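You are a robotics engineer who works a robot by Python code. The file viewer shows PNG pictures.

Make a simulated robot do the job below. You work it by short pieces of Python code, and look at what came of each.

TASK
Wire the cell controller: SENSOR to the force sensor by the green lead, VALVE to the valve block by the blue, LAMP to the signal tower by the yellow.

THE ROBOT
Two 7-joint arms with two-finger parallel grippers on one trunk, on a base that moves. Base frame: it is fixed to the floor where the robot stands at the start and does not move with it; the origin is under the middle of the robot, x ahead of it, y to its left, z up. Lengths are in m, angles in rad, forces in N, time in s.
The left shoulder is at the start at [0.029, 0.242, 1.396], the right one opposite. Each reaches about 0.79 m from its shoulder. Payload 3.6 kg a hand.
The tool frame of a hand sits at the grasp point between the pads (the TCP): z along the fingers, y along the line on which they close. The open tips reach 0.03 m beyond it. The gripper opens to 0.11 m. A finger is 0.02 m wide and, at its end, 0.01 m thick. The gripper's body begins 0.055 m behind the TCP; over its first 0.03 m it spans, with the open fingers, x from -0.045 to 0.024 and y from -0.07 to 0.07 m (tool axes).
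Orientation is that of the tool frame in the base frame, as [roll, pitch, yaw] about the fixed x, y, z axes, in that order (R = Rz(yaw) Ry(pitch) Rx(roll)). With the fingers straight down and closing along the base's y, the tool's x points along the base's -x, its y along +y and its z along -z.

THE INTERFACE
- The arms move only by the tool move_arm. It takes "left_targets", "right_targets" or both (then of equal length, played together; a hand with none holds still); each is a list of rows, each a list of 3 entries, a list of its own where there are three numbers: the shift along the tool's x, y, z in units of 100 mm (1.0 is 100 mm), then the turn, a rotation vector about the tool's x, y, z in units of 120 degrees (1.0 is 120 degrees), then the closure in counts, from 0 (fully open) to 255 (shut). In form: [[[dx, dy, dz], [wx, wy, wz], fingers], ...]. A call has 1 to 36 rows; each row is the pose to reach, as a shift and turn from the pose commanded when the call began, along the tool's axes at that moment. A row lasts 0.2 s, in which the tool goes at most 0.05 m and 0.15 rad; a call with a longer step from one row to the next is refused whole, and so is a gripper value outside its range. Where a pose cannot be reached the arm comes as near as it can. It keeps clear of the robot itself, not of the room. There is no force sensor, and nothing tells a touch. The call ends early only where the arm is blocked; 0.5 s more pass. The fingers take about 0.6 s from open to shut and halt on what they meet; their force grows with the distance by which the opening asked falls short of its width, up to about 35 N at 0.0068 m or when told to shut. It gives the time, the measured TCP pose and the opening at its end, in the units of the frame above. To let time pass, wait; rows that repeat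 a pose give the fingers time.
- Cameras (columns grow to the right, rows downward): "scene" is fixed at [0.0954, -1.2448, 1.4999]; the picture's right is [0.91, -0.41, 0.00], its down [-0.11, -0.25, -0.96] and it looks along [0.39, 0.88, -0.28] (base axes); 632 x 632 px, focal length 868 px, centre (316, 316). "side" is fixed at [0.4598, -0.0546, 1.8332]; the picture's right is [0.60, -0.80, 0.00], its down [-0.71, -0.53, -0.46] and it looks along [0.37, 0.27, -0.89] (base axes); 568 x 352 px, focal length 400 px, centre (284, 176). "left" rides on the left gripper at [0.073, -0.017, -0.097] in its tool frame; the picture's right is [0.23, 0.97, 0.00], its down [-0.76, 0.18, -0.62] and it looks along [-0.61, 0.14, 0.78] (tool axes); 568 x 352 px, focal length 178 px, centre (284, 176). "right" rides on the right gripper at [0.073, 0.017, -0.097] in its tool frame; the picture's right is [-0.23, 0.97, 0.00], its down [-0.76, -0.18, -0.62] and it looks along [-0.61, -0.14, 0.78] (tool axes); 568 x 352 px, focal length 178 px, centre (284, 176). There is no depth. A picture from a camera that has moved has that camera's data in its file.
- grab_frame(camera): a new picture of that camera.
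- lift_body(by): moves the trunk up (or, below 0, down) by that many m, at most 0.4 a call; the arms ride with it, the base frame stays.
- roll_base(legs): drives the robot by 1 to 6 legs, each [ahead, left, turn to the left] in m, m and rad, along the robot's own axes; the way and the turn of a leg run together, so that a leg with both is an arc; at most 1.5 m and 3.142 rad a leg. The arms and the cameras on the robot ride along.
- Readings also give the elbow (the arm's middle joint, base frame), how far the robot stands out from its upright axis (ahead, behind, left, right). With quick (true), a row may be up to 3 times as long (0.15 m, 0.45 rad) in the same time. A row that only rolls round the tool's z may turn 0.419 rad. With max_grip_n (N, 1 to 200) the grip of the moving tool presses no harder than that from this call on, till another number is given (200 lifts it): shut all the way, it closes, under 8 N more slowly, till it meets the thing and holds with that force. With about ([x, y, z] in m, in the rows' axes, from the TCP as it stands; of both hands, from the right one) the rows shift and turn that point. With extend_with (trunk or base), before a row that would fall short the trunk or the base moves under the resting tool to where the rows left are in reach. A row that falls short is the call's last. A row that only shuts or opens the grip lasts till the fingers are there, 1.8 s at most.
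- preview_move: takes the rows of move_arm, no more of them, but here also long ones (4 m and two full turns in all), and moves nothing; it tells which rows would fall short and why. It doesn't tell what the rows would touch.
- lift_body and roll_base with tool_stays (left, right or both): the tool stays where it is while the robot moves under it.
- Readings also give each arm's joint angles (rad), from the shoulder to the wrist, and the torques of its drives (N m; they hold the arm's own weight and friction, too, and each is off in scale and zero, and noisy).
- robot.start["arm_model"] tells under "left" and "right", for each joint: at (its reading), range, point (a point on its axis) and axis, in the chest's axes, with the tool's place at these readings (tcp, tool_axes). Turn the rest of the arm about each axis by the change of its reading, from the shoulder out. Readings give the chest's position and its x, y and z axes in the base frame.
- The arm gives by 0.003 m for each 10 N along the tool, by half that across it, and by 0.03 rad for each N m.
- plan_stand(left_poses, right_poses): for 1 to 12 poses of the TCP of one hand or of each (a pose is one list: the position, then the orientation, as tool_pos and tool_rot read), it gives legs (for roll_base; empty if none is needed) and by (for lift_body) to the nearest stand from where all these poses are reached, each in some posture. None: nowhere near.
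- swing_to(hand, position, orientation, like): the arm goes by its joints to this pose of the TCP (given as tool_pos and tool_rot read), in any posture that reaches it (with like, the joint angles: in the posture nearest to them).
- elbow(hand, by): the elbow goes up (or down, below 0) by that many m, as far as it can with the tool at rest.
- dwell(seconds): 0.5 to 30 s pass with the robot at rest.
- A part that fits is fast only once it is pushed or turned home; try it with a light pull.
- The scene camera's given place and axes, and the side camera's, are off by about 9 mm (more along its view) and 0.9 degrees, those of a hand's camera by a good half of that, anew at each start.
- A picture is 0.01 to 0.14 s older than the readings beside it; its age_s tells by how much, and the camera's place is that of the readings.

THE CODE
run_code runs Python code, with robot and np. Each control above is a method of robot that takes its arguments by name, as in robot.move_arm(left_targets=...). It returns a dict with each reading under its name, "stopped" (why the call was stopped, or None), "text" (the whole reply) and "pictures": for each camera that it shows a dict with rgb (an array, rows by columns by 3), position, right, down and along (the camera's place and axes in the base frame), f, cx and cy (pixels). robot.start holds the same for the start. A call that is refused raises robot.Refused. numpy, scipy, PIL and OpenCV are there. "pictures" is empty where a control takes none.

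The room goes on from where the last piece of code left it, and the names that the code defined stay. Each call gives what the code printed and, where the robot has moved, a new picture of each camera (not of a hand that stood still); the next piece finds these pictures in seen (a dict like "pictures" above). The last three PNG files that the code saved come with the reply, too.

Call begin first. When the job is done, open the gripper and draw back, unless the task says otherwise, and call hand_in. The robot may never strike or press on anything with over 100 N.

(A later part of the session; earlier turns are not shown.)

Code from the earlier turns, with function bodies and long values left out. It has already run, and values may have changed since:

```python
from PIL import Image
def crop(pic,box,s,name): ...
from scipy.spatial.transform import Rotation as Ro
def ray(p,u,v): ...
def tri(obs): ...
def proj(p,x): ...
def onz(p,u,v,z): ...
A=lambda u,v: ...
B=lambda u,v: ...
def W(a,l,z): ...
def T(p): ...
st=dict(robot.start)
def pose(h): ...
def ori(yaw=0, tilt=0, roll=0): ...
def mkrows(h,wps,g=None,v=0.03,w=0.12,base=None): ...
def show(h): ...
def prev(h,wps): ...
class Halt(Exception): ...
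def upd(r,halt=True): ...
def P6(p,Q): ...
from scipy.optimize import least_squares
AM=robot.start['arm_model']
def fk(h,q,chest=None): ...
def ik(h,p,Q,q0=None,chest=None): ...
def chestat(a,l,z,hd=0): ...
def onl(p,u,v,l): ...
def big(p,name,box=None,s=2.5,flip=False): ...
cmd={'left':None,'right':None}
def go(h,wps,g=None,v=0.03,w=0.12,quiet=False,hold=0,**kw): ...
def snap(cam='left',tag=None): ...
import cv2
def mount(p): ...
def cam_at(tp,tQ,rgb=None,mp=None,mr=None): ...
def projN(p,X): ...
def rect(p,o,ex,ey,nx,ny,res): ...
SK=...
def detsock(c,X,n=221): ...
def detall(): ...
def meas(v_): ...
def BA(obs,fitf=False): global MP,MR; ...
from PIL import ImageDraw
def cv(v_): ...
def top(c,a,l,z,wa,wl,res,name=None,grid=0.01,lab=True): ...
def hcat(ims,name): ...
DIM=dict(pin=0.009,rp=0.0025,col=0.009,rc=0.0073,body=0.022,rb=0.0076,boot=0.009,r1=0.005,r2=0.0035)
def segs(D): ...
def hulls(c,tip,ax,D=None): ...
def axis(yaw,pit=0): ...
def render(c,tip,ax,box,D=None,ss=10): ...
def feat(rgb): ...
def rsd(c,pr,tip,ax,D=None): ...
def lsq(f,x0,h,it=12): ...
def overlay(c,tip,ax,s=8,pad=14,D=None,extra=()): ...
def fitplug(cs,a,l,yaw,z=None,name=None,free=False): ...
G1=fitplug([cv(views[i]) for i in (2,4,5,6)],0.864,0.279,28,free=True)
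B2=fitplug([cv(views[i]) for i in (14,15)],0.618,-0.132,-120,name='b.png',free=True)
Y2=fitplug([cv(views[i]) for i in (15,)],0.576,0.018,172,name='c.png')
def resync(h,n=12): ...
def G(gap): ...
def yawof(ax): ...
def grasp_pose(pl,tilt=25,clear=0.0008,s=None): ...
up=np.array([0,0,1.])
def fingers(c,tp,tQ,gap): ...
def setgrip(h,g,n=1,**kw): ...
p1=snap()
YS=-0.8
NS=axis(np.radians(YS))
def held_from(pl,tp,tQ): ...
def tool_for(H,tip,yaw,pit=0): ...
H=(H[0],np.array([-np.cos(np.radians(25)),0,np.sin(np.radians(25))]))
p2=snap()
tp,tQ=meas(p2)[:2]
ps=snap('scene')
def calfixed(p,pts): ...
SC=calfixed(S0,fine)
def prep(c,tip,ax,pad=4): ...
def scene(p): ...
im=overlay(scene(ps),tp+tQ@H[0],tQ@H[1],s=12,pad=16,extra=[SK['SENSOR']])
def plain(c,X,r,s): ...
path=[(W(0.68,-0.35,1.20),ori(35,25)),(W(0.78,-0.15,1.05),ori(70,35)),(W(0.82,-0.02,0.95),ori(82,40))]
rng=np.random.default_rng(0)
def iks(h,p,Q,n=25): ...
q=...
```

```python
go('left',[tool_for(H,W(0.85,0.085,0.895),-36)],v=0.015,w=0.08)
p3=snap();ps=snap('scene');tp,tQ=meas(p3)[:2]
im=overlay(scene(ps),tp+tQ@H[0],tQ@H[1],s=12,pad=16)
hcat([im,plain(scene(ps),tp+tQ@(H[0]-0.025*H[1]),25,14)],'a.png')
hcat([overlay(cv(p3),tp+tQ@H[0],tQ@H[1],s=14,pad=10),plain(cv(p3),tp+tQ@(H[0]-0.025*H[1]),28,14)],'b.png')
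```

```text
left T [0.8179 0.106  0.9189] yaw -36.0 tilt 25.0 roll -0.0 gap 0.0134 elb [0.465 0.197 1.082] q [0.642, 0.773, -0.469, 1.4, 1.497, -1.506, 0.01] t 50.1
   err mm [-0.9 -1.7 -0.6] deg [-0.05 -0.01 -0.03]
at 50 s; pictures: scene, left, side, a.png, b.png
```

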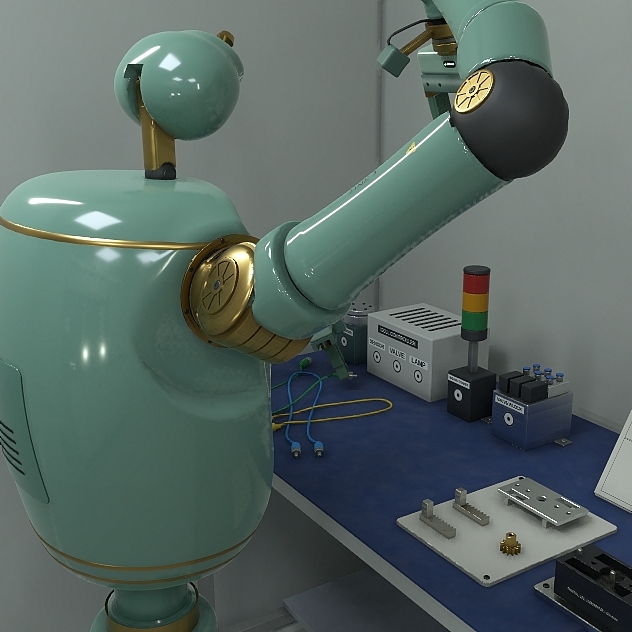

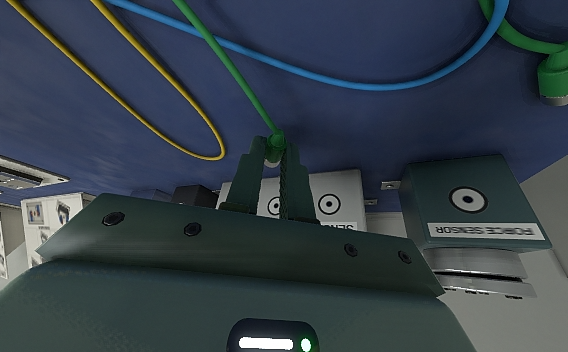

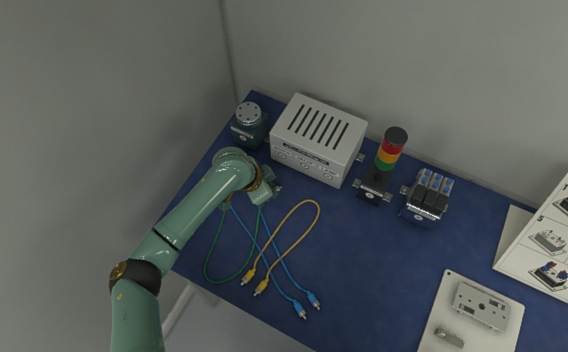

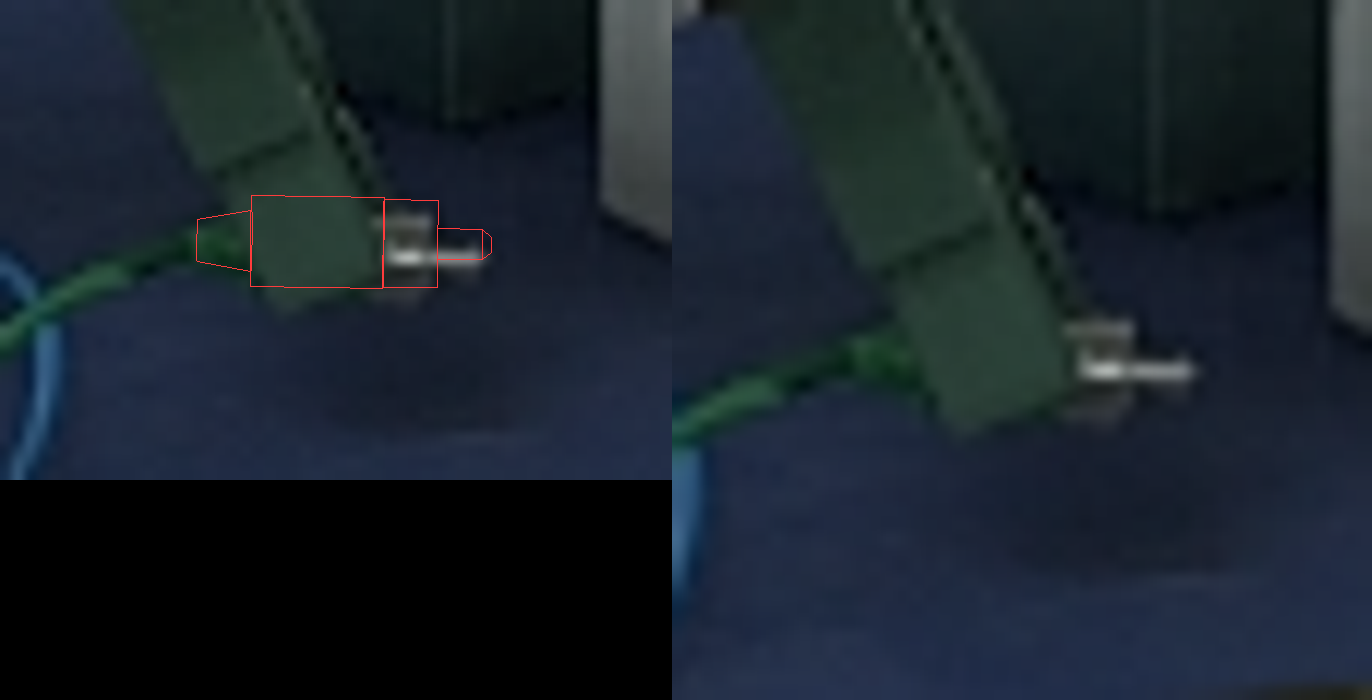

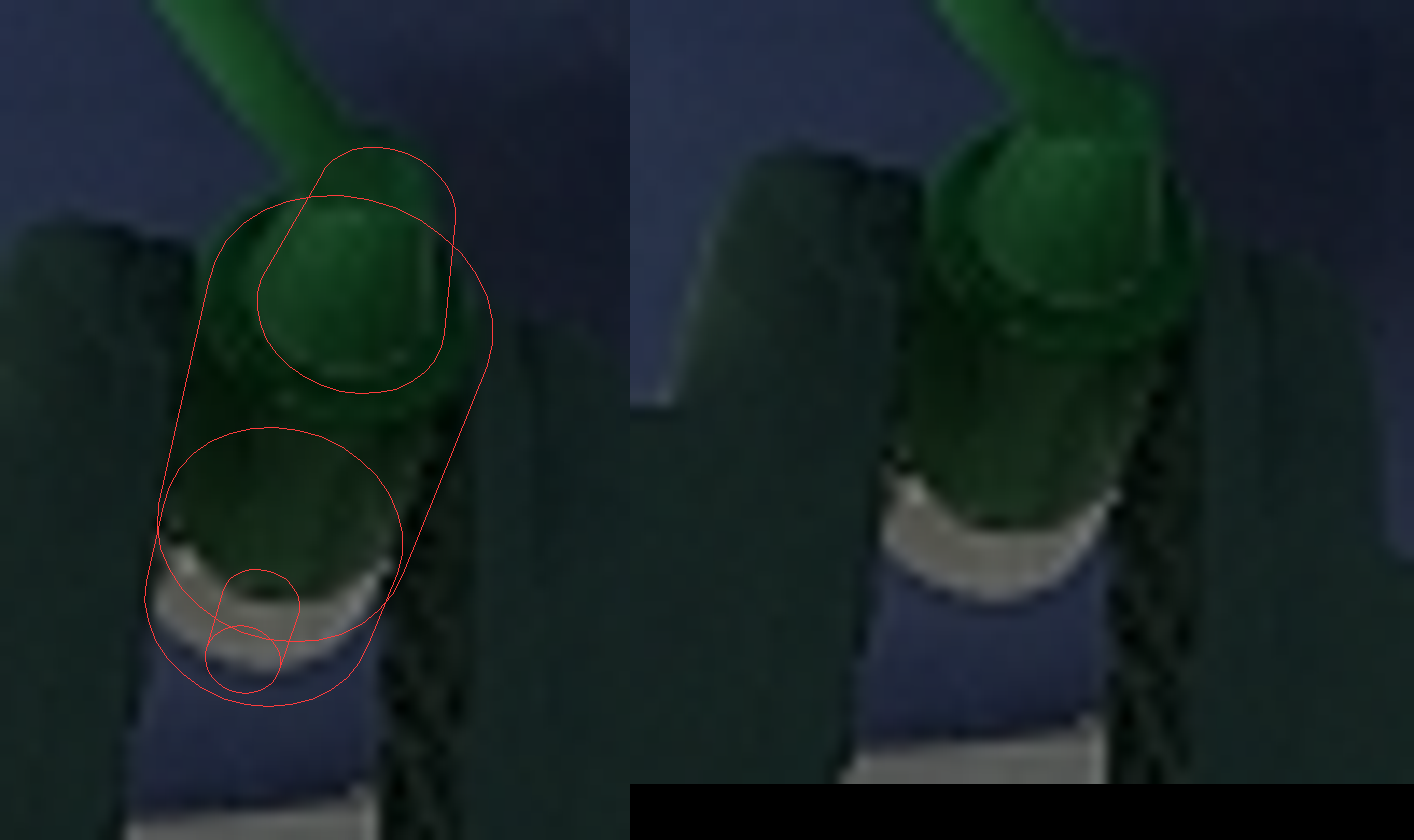

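```python
DIM.update(rb=0.0074,rc=0.0072,body=0.021,boot=0.010,r1=0.0052,r2=0.0033)
I3=np.eye(3)
def handcam(p):
    # camera in a frame with the tool at tilt 25, yaw 0 (table axes), TCP at the origin
    return cam_at(np.zeros(3),QH,p['rgb'])
QH=ori(0,25)
def fingermask(c,box,gap,ss=10):
    x0,y0,x1,y1=box;im=np.zeros(((y1-y0)*ss,(x1-x0)*ss),np.uint8)
    for sg in(-1,1):
        X=np.array([[x,sg*y-0.0005,z] for x in(-0.010,0.010) for y in(gap/2+0.0005,gap/2+0.011) for z in(-0.03,0.0295)])@QH.T
        h=cv2.convexHull(projN(c,X).astype(np.float32))[:,0]
        cv2.fillConvexPoly(im,np.round(((h-[x0,y0])*ss-0.5)*16).astype(np.int32),1,8,4)
    return cv2.resize(im.astype(np.float32),(x1-x0,y1-y0),interpolation=cv2.INTER_AREA)
def fitheld(p,H0,gap=0.0135,name=None,ret=False):
    c=handcam(p);t0=T(QH@H0[0]);a0=T(QH@H0[1])
    x=np.array([t0[1],t0[2],np.arcsin(a0[2])])
    def mk_(y): return W(t0[0],y[0],y[1]),axis(0,y[2])
    for rep in range(3):
        box,w,F=prep(c,*mk_(x),pad=3);fm=fingermask(c,box,gap)
        vv=np.arange(box[1],box[3])[:,None]+0*fm;vmid=projN(c,mk_(x)[0]-0.03*mk_(x)[1])[1]
        def f(y):
            m=render(c,*mk_(y),box)
            cl=[m[0]*fm,m[0]*(1-fm)*(vv<vmid),m[0]*(1-fm)*(vv>=vmid),m[1],m[2]]
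            Am=np.stack([cv2.GaussianBlur(k.astype(np.float32),(0,0),0.5)[w] for k in cl],1);Y=F[w]
            co=np.linalg.solve(Am.T@Am+1e-3*np.eye(5),Am.T@Y);return (Am@co-Y).ravel()
        x,r=lsq(f,x,[3e-4,3e-4,0.012])
    tip,ax=mk_(x);print('held: fwd %.4f lat %.4f up %.4f pitch %.1f rms %.4f'%(t0[0],x[0],x[1],np.degrees(x[2]),np.sqrt(np.mean(r**2))))
    im=overlay(c,tip,ax,s=11,pad=8)
    if name: im.save(name)
    Hn=(QH.T@tip,QH.T@ax)
    return (Hn,im) if ret else Hn
p4=snap();robot.dwell(seconds=2);p5=snap()
outs=[fitheld(p_,H,ret=True) for p_ in (p1,p2,p3,p5)];print(T(QH@H[0]))
hcat([o[1] for o in outs],'a.png')
```

```text
held: fwd 0.0386 lat -0.0007 up -0.0261 pitch -1.4 rms 0.0281
held: fwd 0.0386 lat -0.0005 up -0.0345 pitch -13.5 rms 0.0279
held: fwd 0.0386 lat -0.0005 up -0.0359 pitch -14.8 rms 0.0315
held: fwd 0.0386 lat -0.0005 up -0.0355 pitch -14.2 rms 0.0324
[ 0.0386  0.     -0.0245]
at 52 s; pictures: scene, side, a.png
```

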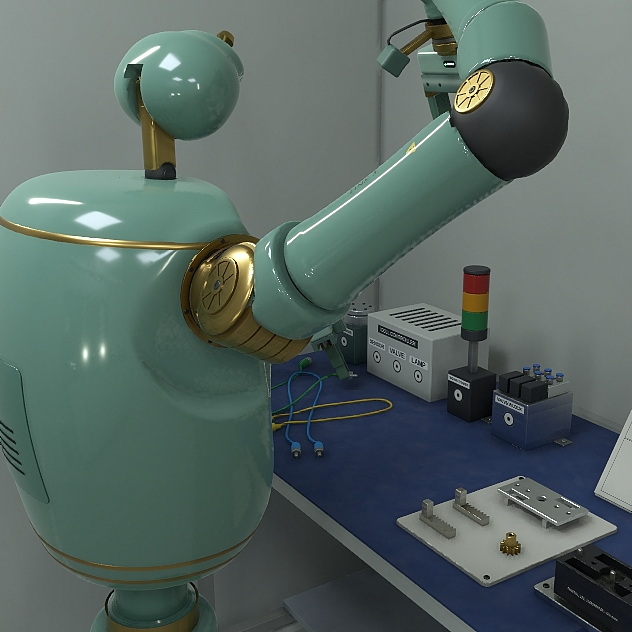

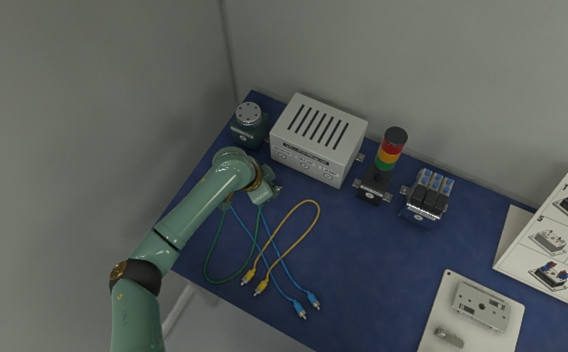

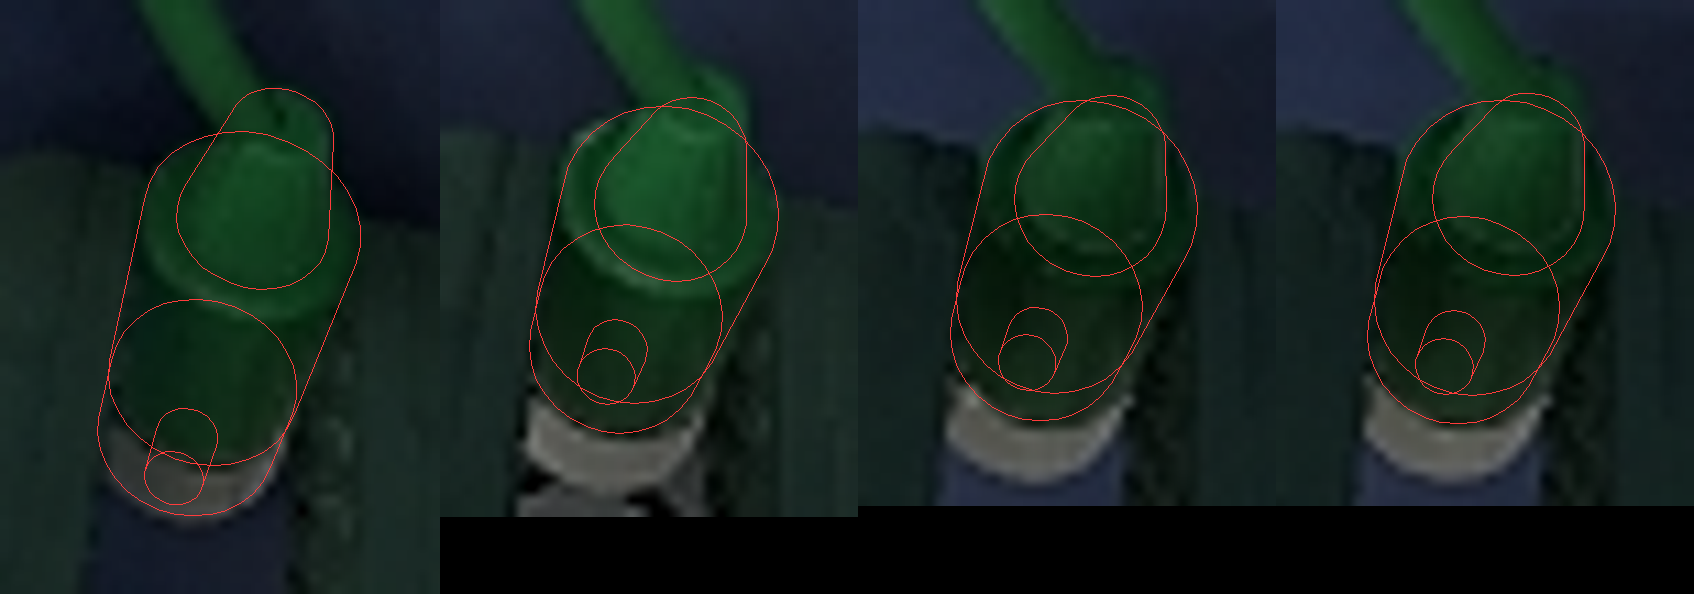

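```python
def heldprof(ps,H,name='a.png',lat=-0.0006):
    # unwrap along the plug's mid-plane: rows = sight lines, labelled by v
    ims=[]
    for p in ps:
        c=handcam(p);t=T(QH@H[0]);a=T(QH@H[1]);tip,ax=W(t[0],lat,t[2]),W(*a)
        s=16;lo=np.array([256,122]);hi=np.array([296,186])
        f=c['rgb'][lo[1]:hi[1],lo[0]:hi[0]].astype(np.float32);f=255*np.clip(f/np.percentile(f,99.5),0,1)**0.7
        im=Image.fromarray(f.astype(np.uint8)).resize((40*s//4*3,64*s//4*3),Image.BICUBIC);s=12;d=ImageDraw.Draw(im)
        e1=W(0,1,0);e2=np.cross(ax,e1)
        for s_,r_,a0,a1 in [(0.009,0.0070,20,160),(0.018,0.0073,20,160),(0.039,0.0066,0,360),(0.049,0.0033,0,360)]:
            for an in np.radians(np.arange(a0,a1+1,20)):
                u=(projN(c,tip-ax*s_+r_*(np.cos(an)*e1+np.sin(an)*e2))-lo)*s;d.ellipse([u[0]-1.5,u[1]-1.5,u[0]+1.5,u[1]+1.5],fill=(255,0,0))
        for v_ in range(125,186,5): d.text((0,(v_-lo[1])*s-5),'-%d'%v_,fill=(255,255,0))
        ims.append(im)
    hcat(ims,name)
def mkH(fwd,upv,pit,lat=-0.0006): return QH.T@W(fwd,lat,upv),QH.T@axis(0,np.radians(pit))
heldprof([p1,p2],mkH(0.038,-0.0250,0),'a.png')
heldprof([p2,p3,p5],mkH(0.038,-0.0275,-2),'b.png')
```

```text
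at 52 s; pictures: a.png, b.png
```

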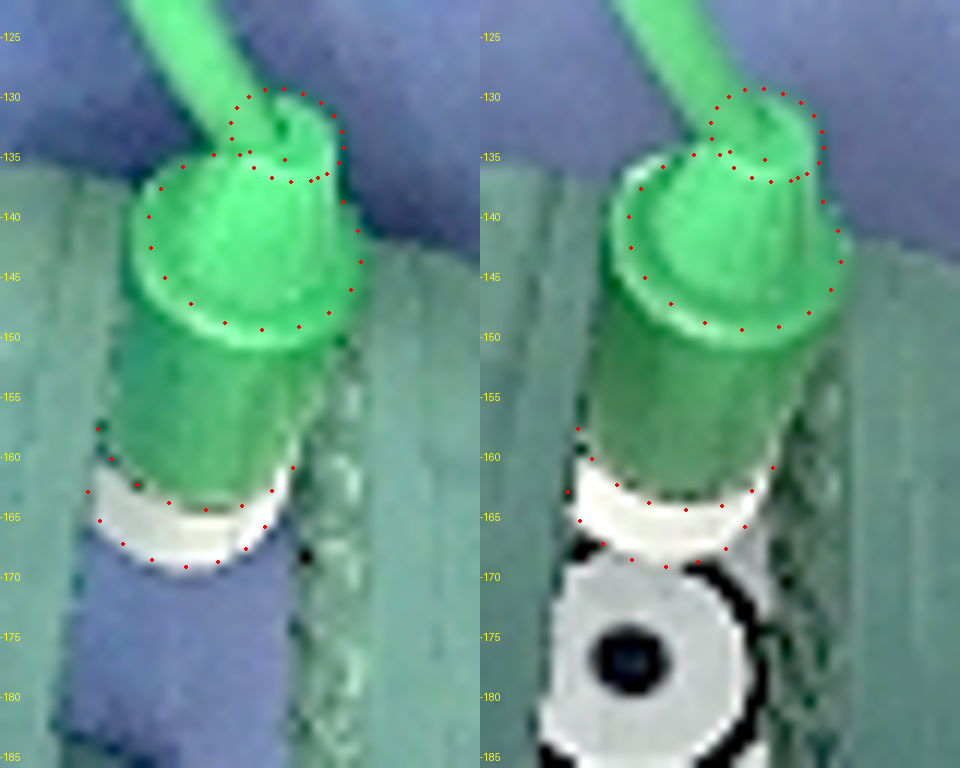

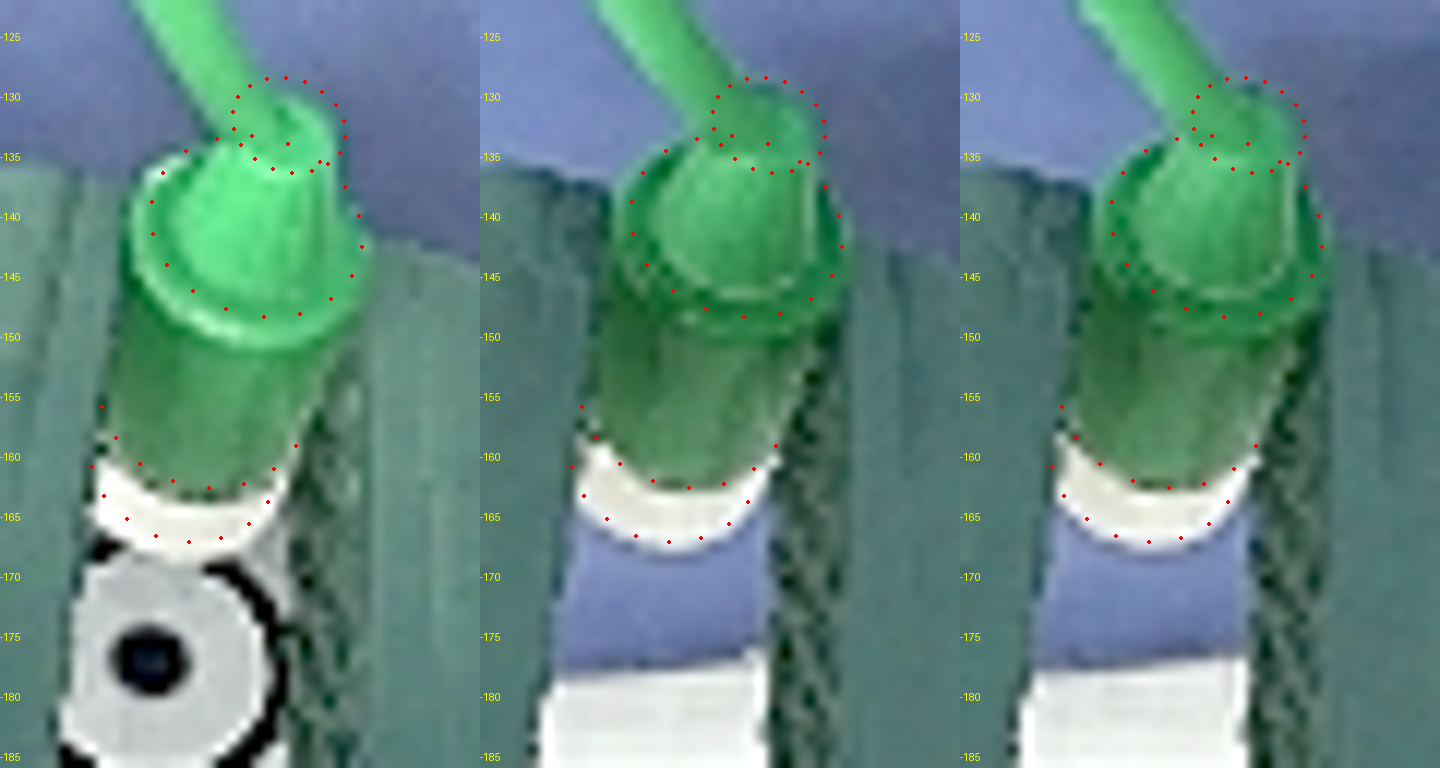

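```python
H=mkH(0.038,-0.0273,-2)
def locate(p,skip=(),verbose=True):
    tp,tQ=meas(p)[:2];cp,cQ=p['cmd']
    if np.linalg.norm(cp-tp)<0.004: tQ=Ro.from_matrix([tQ,cQ]).mean().as_matrix()
    for it in range(2):
        c=cam_at(*(p['ba'] if it else (tp,tQ)),p['rgb']);ob=[]
        for k,X in SK.items():
            if k in skip or (X-c['position'])@c['along']<0.05: continue
            Xd,s,_,_=detsock(c,X,161);uv=projN(c,Xd)
            if s>0.85 and 10<uv[0]<558 and 10<uv[1]<340: ob.append((k,uv))
        if not ob: p['ba']=(tp,tQ);break
        def f(x):
            c=cam_at(tp+x[:3],Ro.from_rotvec(x[3:]).as_matrix()@tQ)
            return np.r_[x[:3]/0.001,x[3:]/0.002,np.concatenate([(projN(c,SK[k])-uv)/0.08 for k,uv in ob])]
        s=least_squares(f,np.zeros(6),x_scale=0.001);p['ba']=(tp+s.x[:3],Ro.from_rotvec(s.x[3:]).as_matrix()@tQ)
    if verbose: print('  located by',[k for k,_ in ob],'vs cmd mm',(T(p['ba'][0]-cp)*1000).round(1),np.degrees(T(Ro.from_matrix(p['ba'][1]@cQ.T).as_rotvec())).round(2))
    return p['ba']
LS=np.cross(up,NS)
def tiprel(p,H,k):
    tp,tQ=locate(p);d=tp+tQ@H[0]-SK[k];ax=tQ@H[1]
    e=np.array([d@NS,d@LS,d[2]]);print('  tip rel',k,'mm (in,left,up)',(e*1000).round(1),'yaw %.1f pitch %.1f'%(yawof(ax)-YS,np.degrees(np.arcsin(ax[2]))));return e
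def nudge(din=0,dl=0,du=0,v=0.004,**kw):
    p,Q=cmd['left'];return go('left',[(p+NS*din+LS*dl+up*du,Q)],v=v,**kw)
go('left',[tool_for(H,SK['SENSOR']-NS*0.03,YS),tool_for(H,SK['SENSOR']-NS*0.006,YS)],v=0.012,w=0.08)
p=snap();e=tiprel(p,H,'SENSOR');heldprof([p],H,'a.png')
```

```text
left T [0.8828 0.1262 0.9309] yaw -1.1 tilt 26.9 roll 0.3 gap 0.0135 elb [0.51  0.16  1.084] q [0.792, 0.634, -0.506, 1.227, 1.131, -1.459, 0.597] t 54.5
   err mm [ 0.7  1.1 -0.3] deg [ 0.29  0.07 -0.28]
  located by ['fs', 'VALVE', 'LAMP'] vs cmd mm [ 1.6  0.6 -0.7] [ 0.28  0.01 -0.16]
  tip rel SENSOR mm (in,left,up) [-4.5  0.6 -0.7] yaw -0.2 pitch -0.0
at 54 s; pictures: scene, left, side, a.png
```

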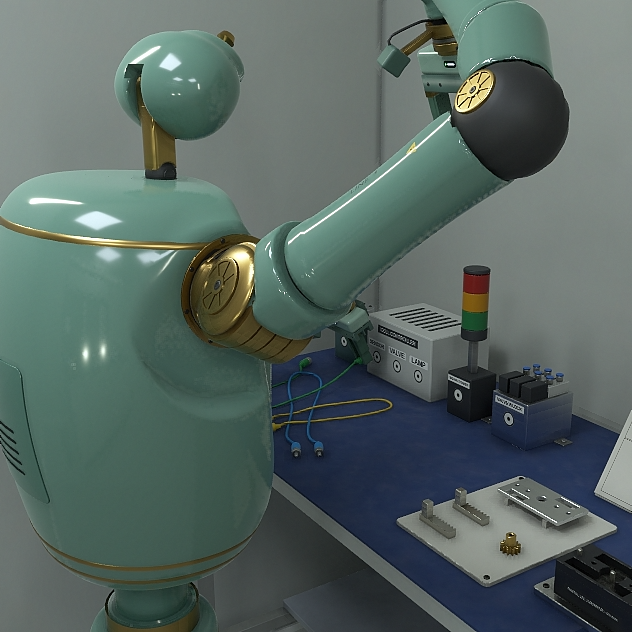

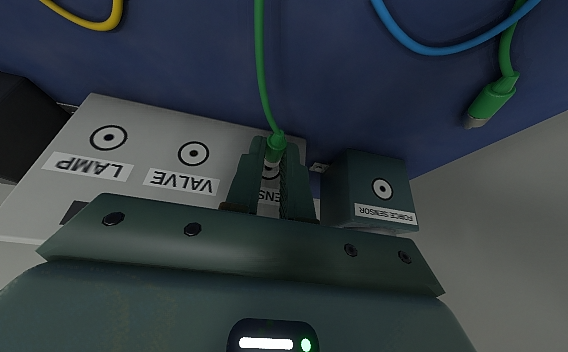

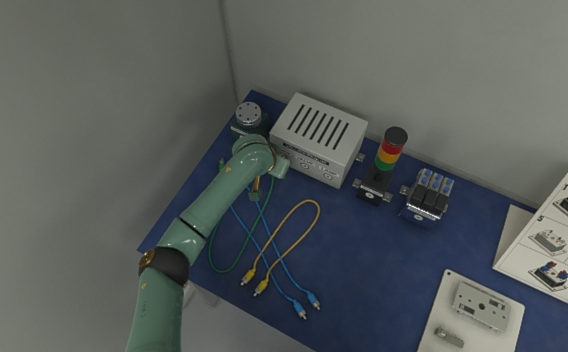

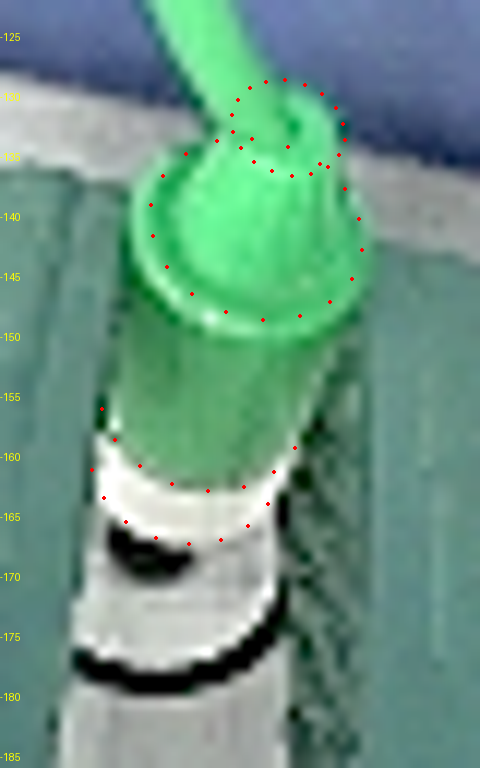

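```python
nudge(0.002,-e[1],-e[2]);pa=snap();e=tiprel(pa,H,'SENSOR')
nudge(0.006,v=0.002);pb=snap();e=tiprel(pb,H,'SENSOR');print(st['left_joint torques'])
heldprof([pa,pb],H,'a.png')
```

```text
left T [0.885  0.1247 0.9307] yaw -1.1 tilt 26.9 roll 0.3 gap 0.0135 elb [0.513 0.157 1.085] q [0.799, 0.628, -0.508, 1.218, 1.129, -1.459, 0.593] t 54.9
   err mm [ 0.9  0.2 -1.2] deg [ 0.29  0.07 -0.28]
  located by ['fs', 'VALVE', 'LAMP'] vs cmd mm [ 0.3  1.  -0.8] [ 0.24  0.03 -0.28]
  tip rel SENSOR mm (in,left,up) [-3.8  0.3 -0.1] yaw -0.3 pitch -0.0
left T [0.8913 0.1246 0.9317] yaw -0.9 tilt 26.8 roll 0.3 gap 0.0136 elb [0.517 0.154 1.089] q [0.82, 0.613, -0.511, 1.183, 1.124, -1.457, 0.583] t 56.2
   err mm [ 1.3  0.3 -0.2] deg [ 0.29  0.18 -0.05]
  located by ['fs', 'VALVE', 'LAMP'] vs cmd mm [ 0.1  0.9 -0.7] [ 0.26  0.11 -0.15]
  tip rel SENSOR mm (in,left,up) [ 2.   0.3 -0.1] yaw -0.1 pitch -0.1
[19.75, 3.71, 5.94, 3.95, 0.3, 0.64, -0.04]
at 56 s; pictures: scene, left, side, a.png
```

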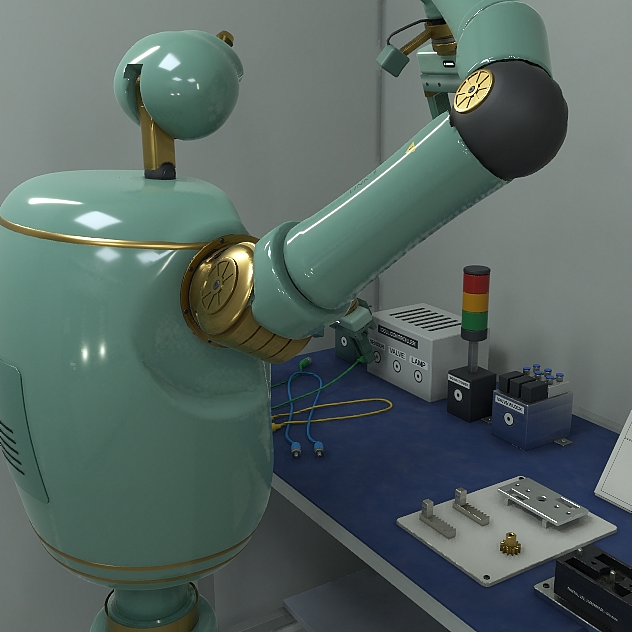

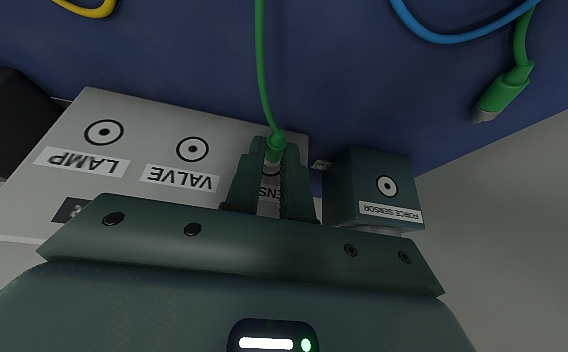

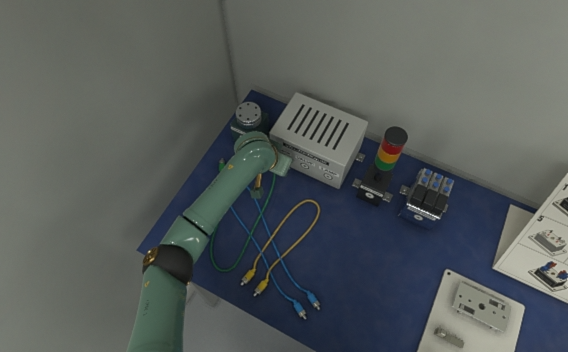

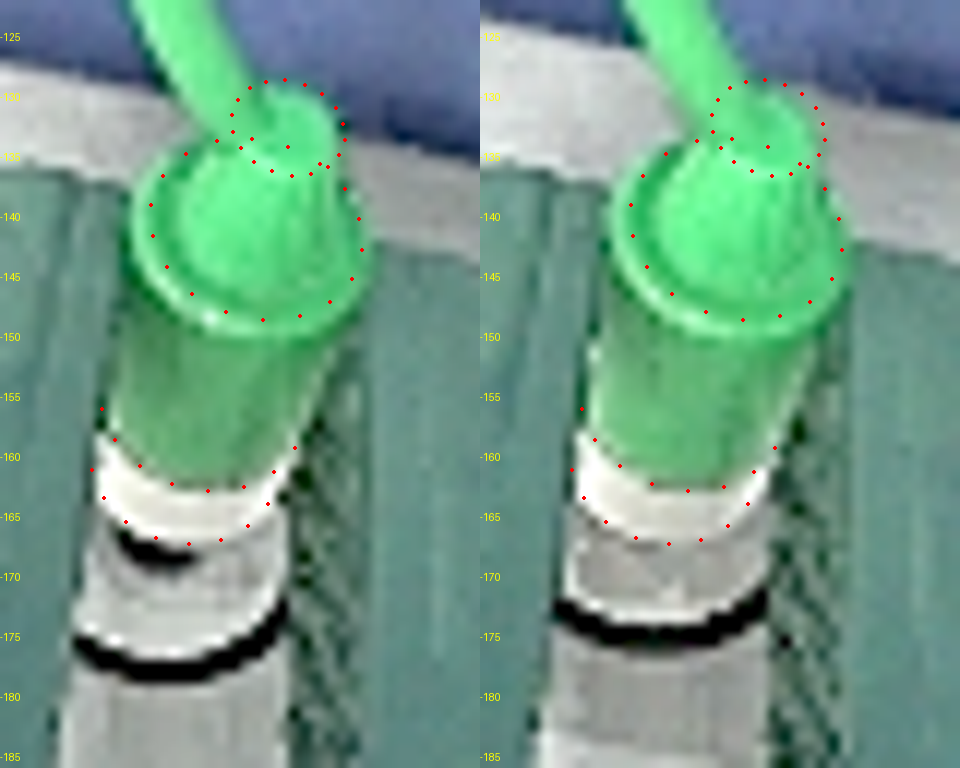

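```python
def force(h='left',ref=None):
    q=np.array(st[h+'_joint angles']);p0,Q0,_=fk(h,q);J=np.zeros((3,7))
    for i in range(7):
        d=np.zeros(7);d[i]=1e-4;J[:,i]=(fk(h,q+d)[0]-p0)/1e-4
    t=np.array(st[h+'_joint torques'])-ref;sg=np.array([1,1,.7,.7,.3,.3,.3])
    return T(np.linalg.lstsq(J.T/sg[:,None],t/sg,rcond=None)[0]).round(1)
tq0=np.array(st['left_joint torques']);ps_=[]
for i in range(4):
    nudge(0.0025,v=0.002,quiet=True);p=snap();e=tiprel(p,H,'SENSOR');print('  F',force(ref=tq0),st['left_joint torques'],st['left_finger_gap']);ps_.append(p)
heldprof(ps_[1:],H,'a.png')
```

```text
located by ['fs', 'VALVE', 'LAMP'] vs cmd mm [-1.4  0.7 -0.7] [ 0.36  0.1  -0.09]
  tip rel SENSOR mm (in,left,up) [3.1 0.2 0. ] yaw -0.1 pitch -0.1
  F [1.  1.7 0.7] [19.83, 5.34, 6.77, 3.92, 0.06, 0.8, -0.09] 0.0136
  located by ['fs', 'VALVE', 'LAMP'] vs cmd mm [-3.3  0.8 -0.7] [ 0.18  0.07 -0.01]
  tip rel SENSOR mm (in,left,up) [ 3.7  0.3 -0. ] yaw -0.0 pitch -0.1
  F [ 4.3  1.  -2.1] [20.24, 3.43, 5.98, 3.46, -0.01, 0.88, -0.08] 0.0136
  located by ['fs', 'VALVE', 'LAMP'] vs cmd mm [-3.8  0.8 -0.6] [ 0.24  0.27 -0.02]
  tip rel SENSOR mm (in,left,up) [ 5.5  0.2 -0. ] yaw -0.0 pitch -0.3
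  F [ 6.7  2.3 -0.2] [22.12, 3.97, 7.14, 3.77, -0.35, 1.13, -0.06] 0.0136
  located by ['fs', 'VALVE', 'LAMP'] vs cmd mm [-3.9  0.8 -0.4] [ 0.09  0.65 -0.01]
  tip rel SENSOR mm (in,left,up) [ 7.8  0.1 -0.1] yaw -0.0 pitch -0.6
  F [ 7.6  1.7 -0.2] [22.13, 3.99, 6.85, 4.39, -0.28, 1.4, -0.06] 0.0136
at 59 s; pictures: scene, left, side, a.png
```

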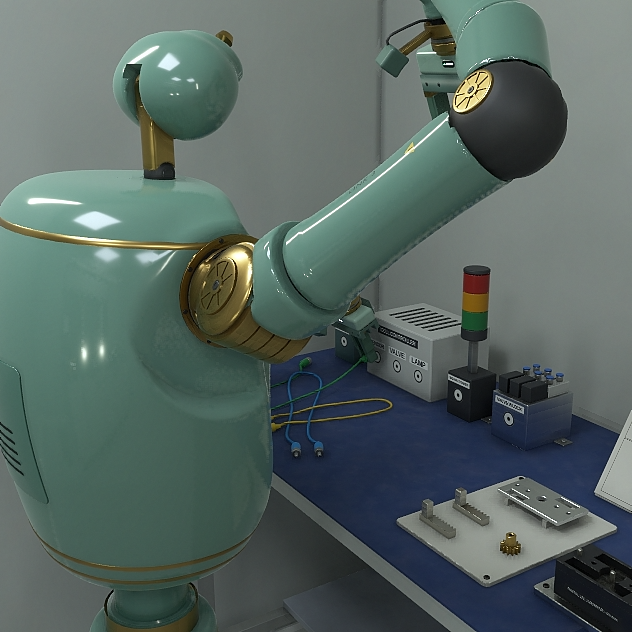

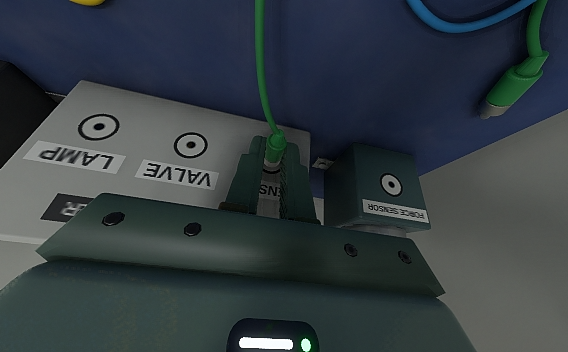

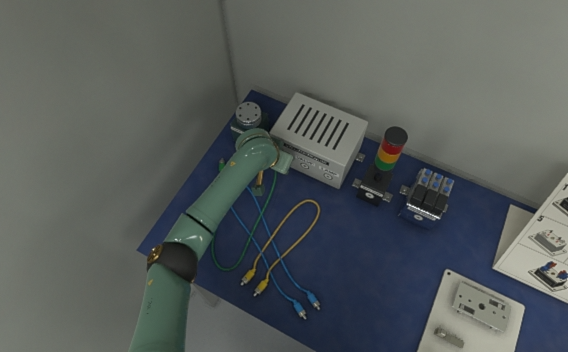

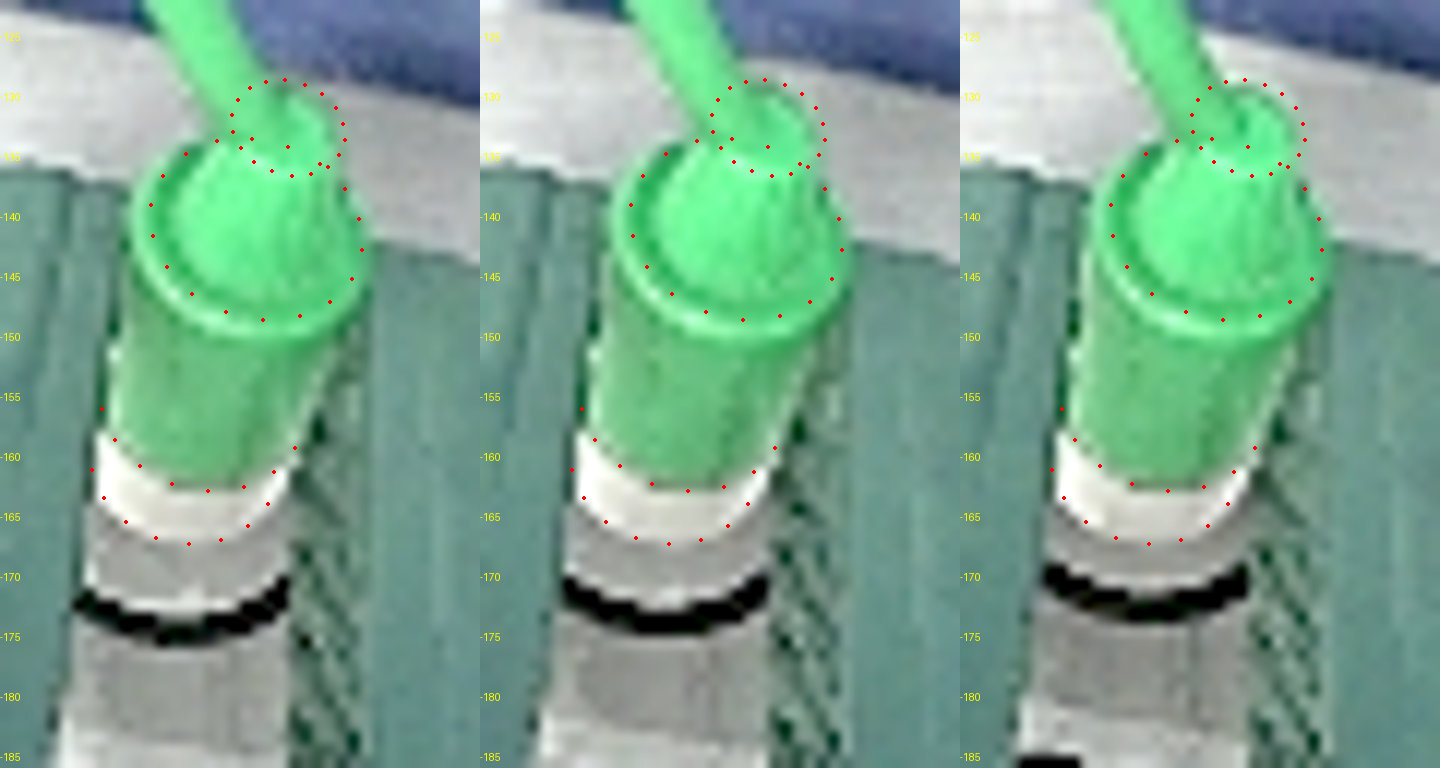

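```python
ps_=[]
for i in range(3):
    nudge(0.0025,v=0.002,quiet=True);p=snap();e=tiprel(p,H,'SENSOR');print('  F',force(ref=tq0),st['left_joint torques'],st['left_finger_gap']);ps_.append(p)
heldprof(ps_,H,'a.png')
```

```text
located by ['fs', 'VALVE', 'LAMP'] vs cmd mm [-4.   1.  -0.4] [ 0.09  0.68 -0.07]
  tip rel SENSOR mm (in,left,up) [10.2  0.3 -0.2] yaw -0.1 pitch -0.7
  F [7.8 1.4 1. ] [23.12, 3.84, 7.08, 4.62, -0.16, 1.52, -0.03] 0.0136
  located by ['fs', 'VALVE', 'LAMP'] vs cmd mm [-6.4  1.  -0.4] [ 0.07  0.82 -0.05]
  tip rel SENSOR mm (in,left,up) [10.2  0.3 -0.2] yaw -0.0 pitch -0.8
  F [10.5  1.4  1. ] [24.44, 3.16, 7.19, 4.83, -0.32, 1.76, -0.01] 0.0136
  located by ['fs', 'VALVE', 'LAMP'] vs cmd mm [-8.8  1.2 -0.2] [ 0.07  1.13 -0.17]
  tip rel SENSOR mm (in,left,up) [10.2  0.3 -0.3] yaw -0.2 pitch -1.1
  F [22.   3.5 -1.7] [27.46, 2.21, 7.69, 4.6, -1.11, 2.64, -0.07] 0.0136
at 61 s; pictures: scene, side, a.png
```

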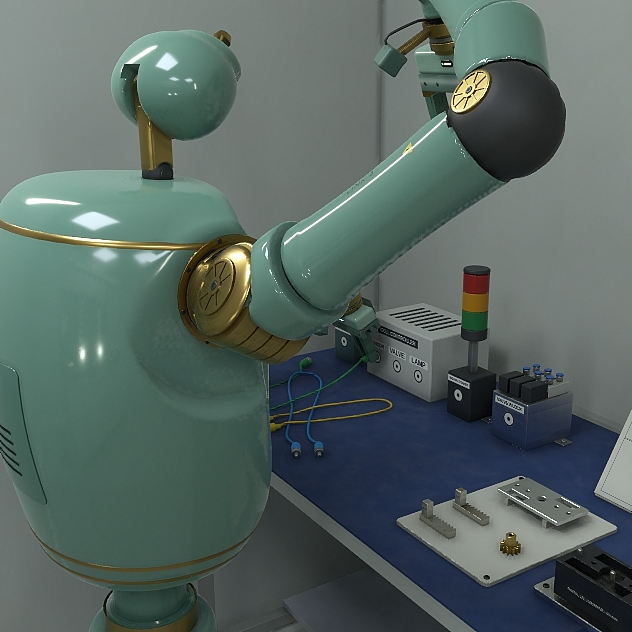

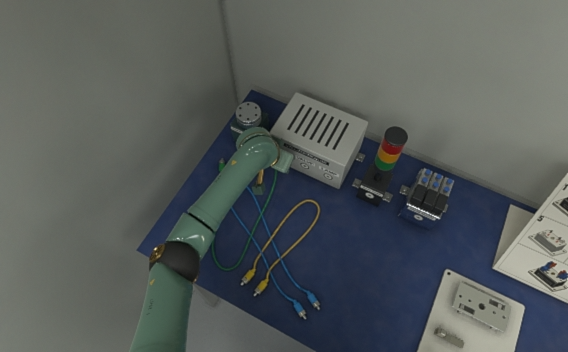

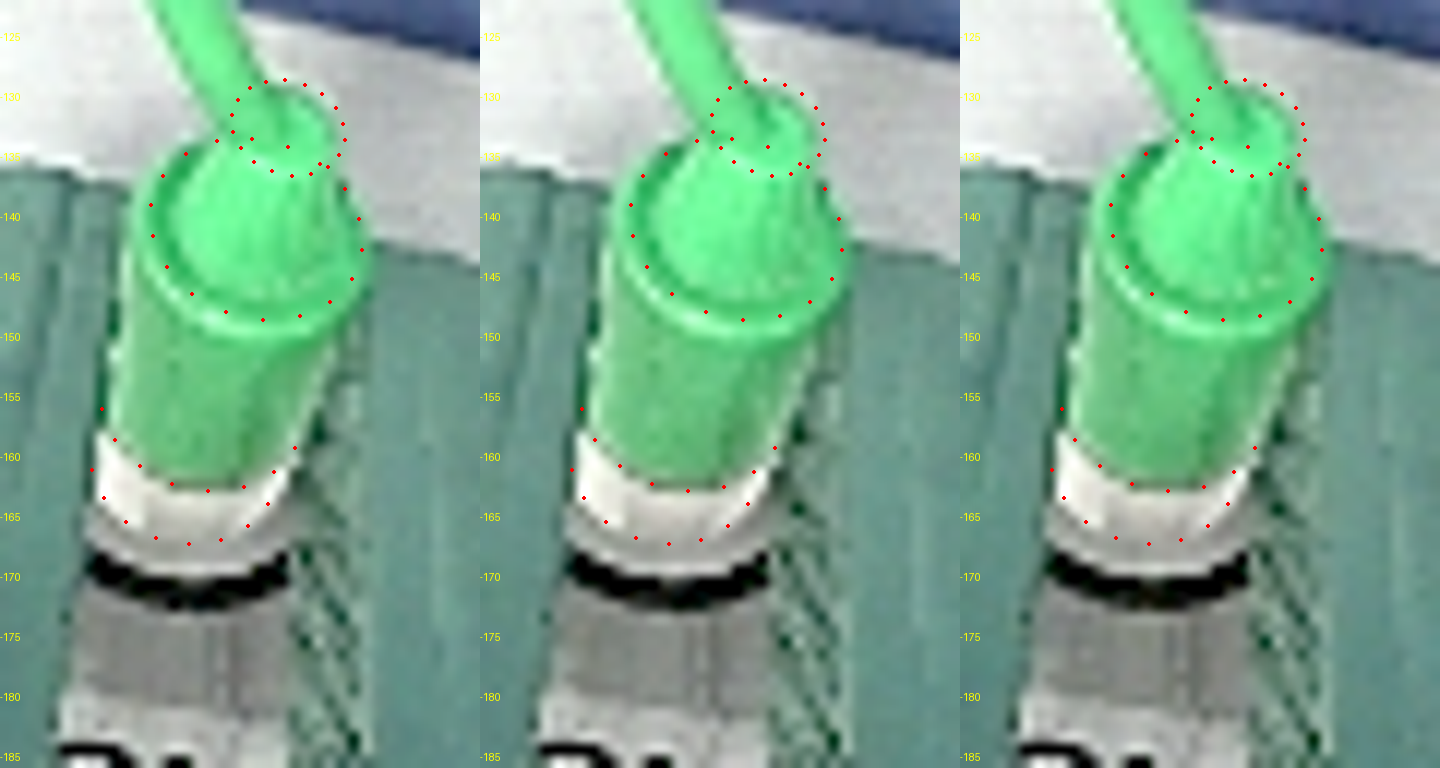

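```python
for d in (-0.0088,-0.0012,-0.0012):
    nudge(d,v=0.004,quiet=True);p=snap();e=tiprel(p,H,'SENSOR');print('  F',force(ref=tq0),st['left_joint torques'],st['left_finger_gap'])
heldprof([p],H,'a.png')
```

```text
located by ['fs', 'VALVE', 'LAMP'] vs cmd mm [-0.5  0.9 -0.8] [0.21 0.07 0.1 ]
  tip rel SENSOR mm (in,left,up) [10.2  0.4 -0.1] yaw 0.1 pitch -0.1
  F [-1.8 -2.1 -0.9] [18.73, 2.59, 5.28, 3.92, 0.83, 0.58, -0.11] 0.0136
  located by ['fs', 'VALVE', 'LAMP'] vs cmd mm [ 0.6  0.8 -0.8] [ 0.14 -0.08  0.1 ]
  tip rel SENSOR mm (in,left,up) [10.1  0.4 -0. ] yaw 0.1 pitch 0.1
  F [-7.4 -0.9  0.3] [16.75, 4.95, 5.35, 3.58, 0.91, 0.08, -0.11] 0.0136
  located by ['fs', 'VALVE', 'LAMP'] vs cmd mm [ 1.8  0.7 -1. ] [ 0.06 -0.18  0.15]
  tip rel SENSOR mm (in,left,up) [10.1  0.2 -0.2] yaw 0.1 pitch 0.2
  F [-9.5 -1.3 -0.2] [16.06, 4.76, 4.76, 3.26, 1.04, -0.2, -0.11] 0.0136
at 63 s; pictures: scene, right, side, a.png
```

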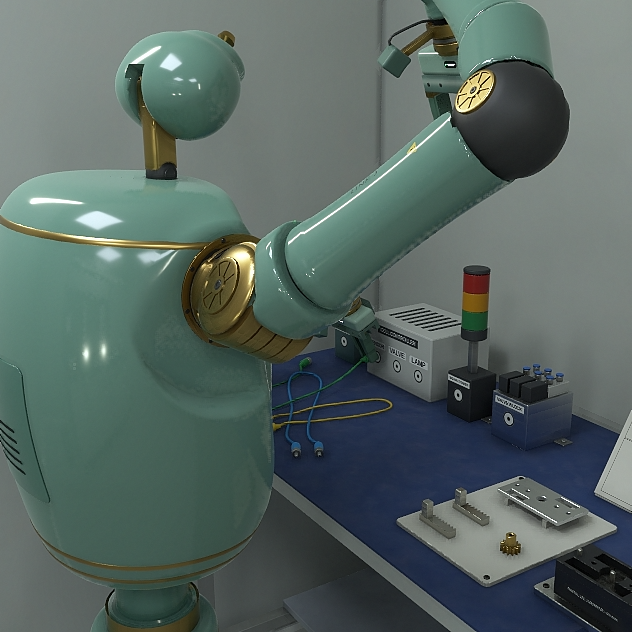

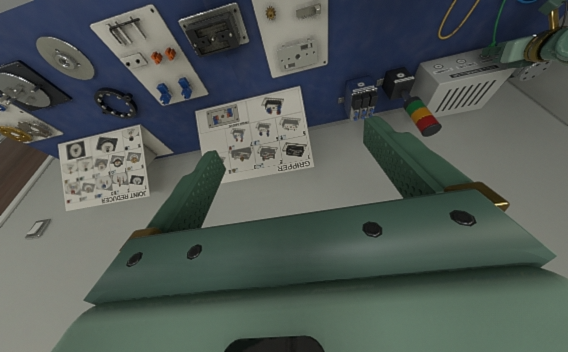

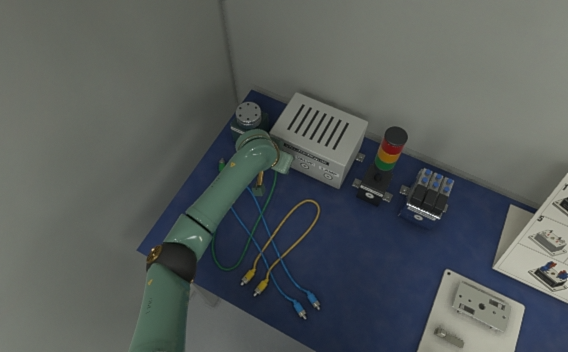

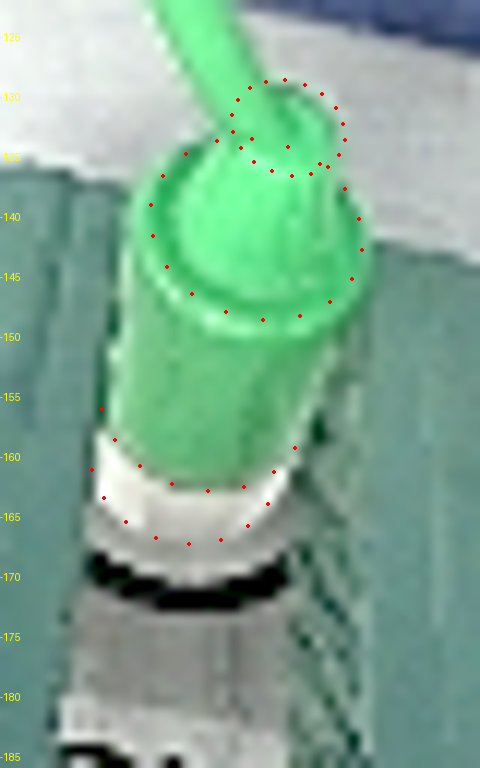

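```python
nudge(0.007,v=0.004,quiet=True);nudge(-0.0045,quiet=True)
setgrip('left',G(0.034))
p_,Q_=cmd['left']
go('left',[(p_+up*0.03-NS*0.012,Q_),(W(0.85,0.17,0.975),ori(0,20))],v=0.012)
pa=snap();locate(pa)
gp,gQ=grasp_pose(G1)
go('left',[(gp+up*0.05,gQ)],v=0.02)
pb=snap();locate(pb)
G1=fitplug([cv(pa),cv(pb)],*T(G1[0])[:2],yawof(G1[1]),name='a.png')
hcat([overlay(cv(pa),SK['SENSOR']+NS*0.0095,NS,s=10),overlay(scene(snap('scene')),SK['SENSOR']+NS*0.0095,NS,s=12)],'b.png')
```

```text
left T [0.8981 0.124  0.9319] yaw -0.8 tilt 26.8 roll 0.1 gap 0.0338 elb [0.526 0.145 1.09 ] q [0.85, 0.59, -0.515, 1.131, 1.115, -1.443, 0.559] t 65.3
   err mm [-0.7 -0.2 -0. ] deg [0.14 0.18 0.04]
left T [0.8507 0.1691 0.973 ] yaw -0.1 tilt 20.1 roll -0.1 gap 0.0338 elb [0.498 0.189 1.106] q [0.815, 0.754, -0.454, 1.307, 1.365, -1.738, 0.681] t 67.4
   err mm [ 0.7 -0.9 -2. ] deg [-0.14 -0.11 -0.07]
  located by ['fs', 'VALVE', 'LAMP'] vs cmd mm [-0.1 -1.1 -1.2] [-0.19 -0.05 -0.05]
left T [0.8284 0.2608 0.9408] yaw 30.5 tilt 24.9 roll -0.1 gap 0.0338 elb [0.469 0.205 1.097] q [0.696, 0.822, -0.394, 1.253, 1.121, -1.567, 1.049] t 68.9
   err mm [-1.6  0.2 -1.4] deg [-0.11  0.02 -0.08]
  located by ['fs'] vs cmd mm [-0.9 -0.7 -0.9] [-0.05  0.   -0.04]
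tip a 0.8637 l 0.2800 yaw 29.6 z 0.8675 pitch 0.0 rms 0.0239
at 69 s; pictures: scene, left, side, a.png, b.png
```

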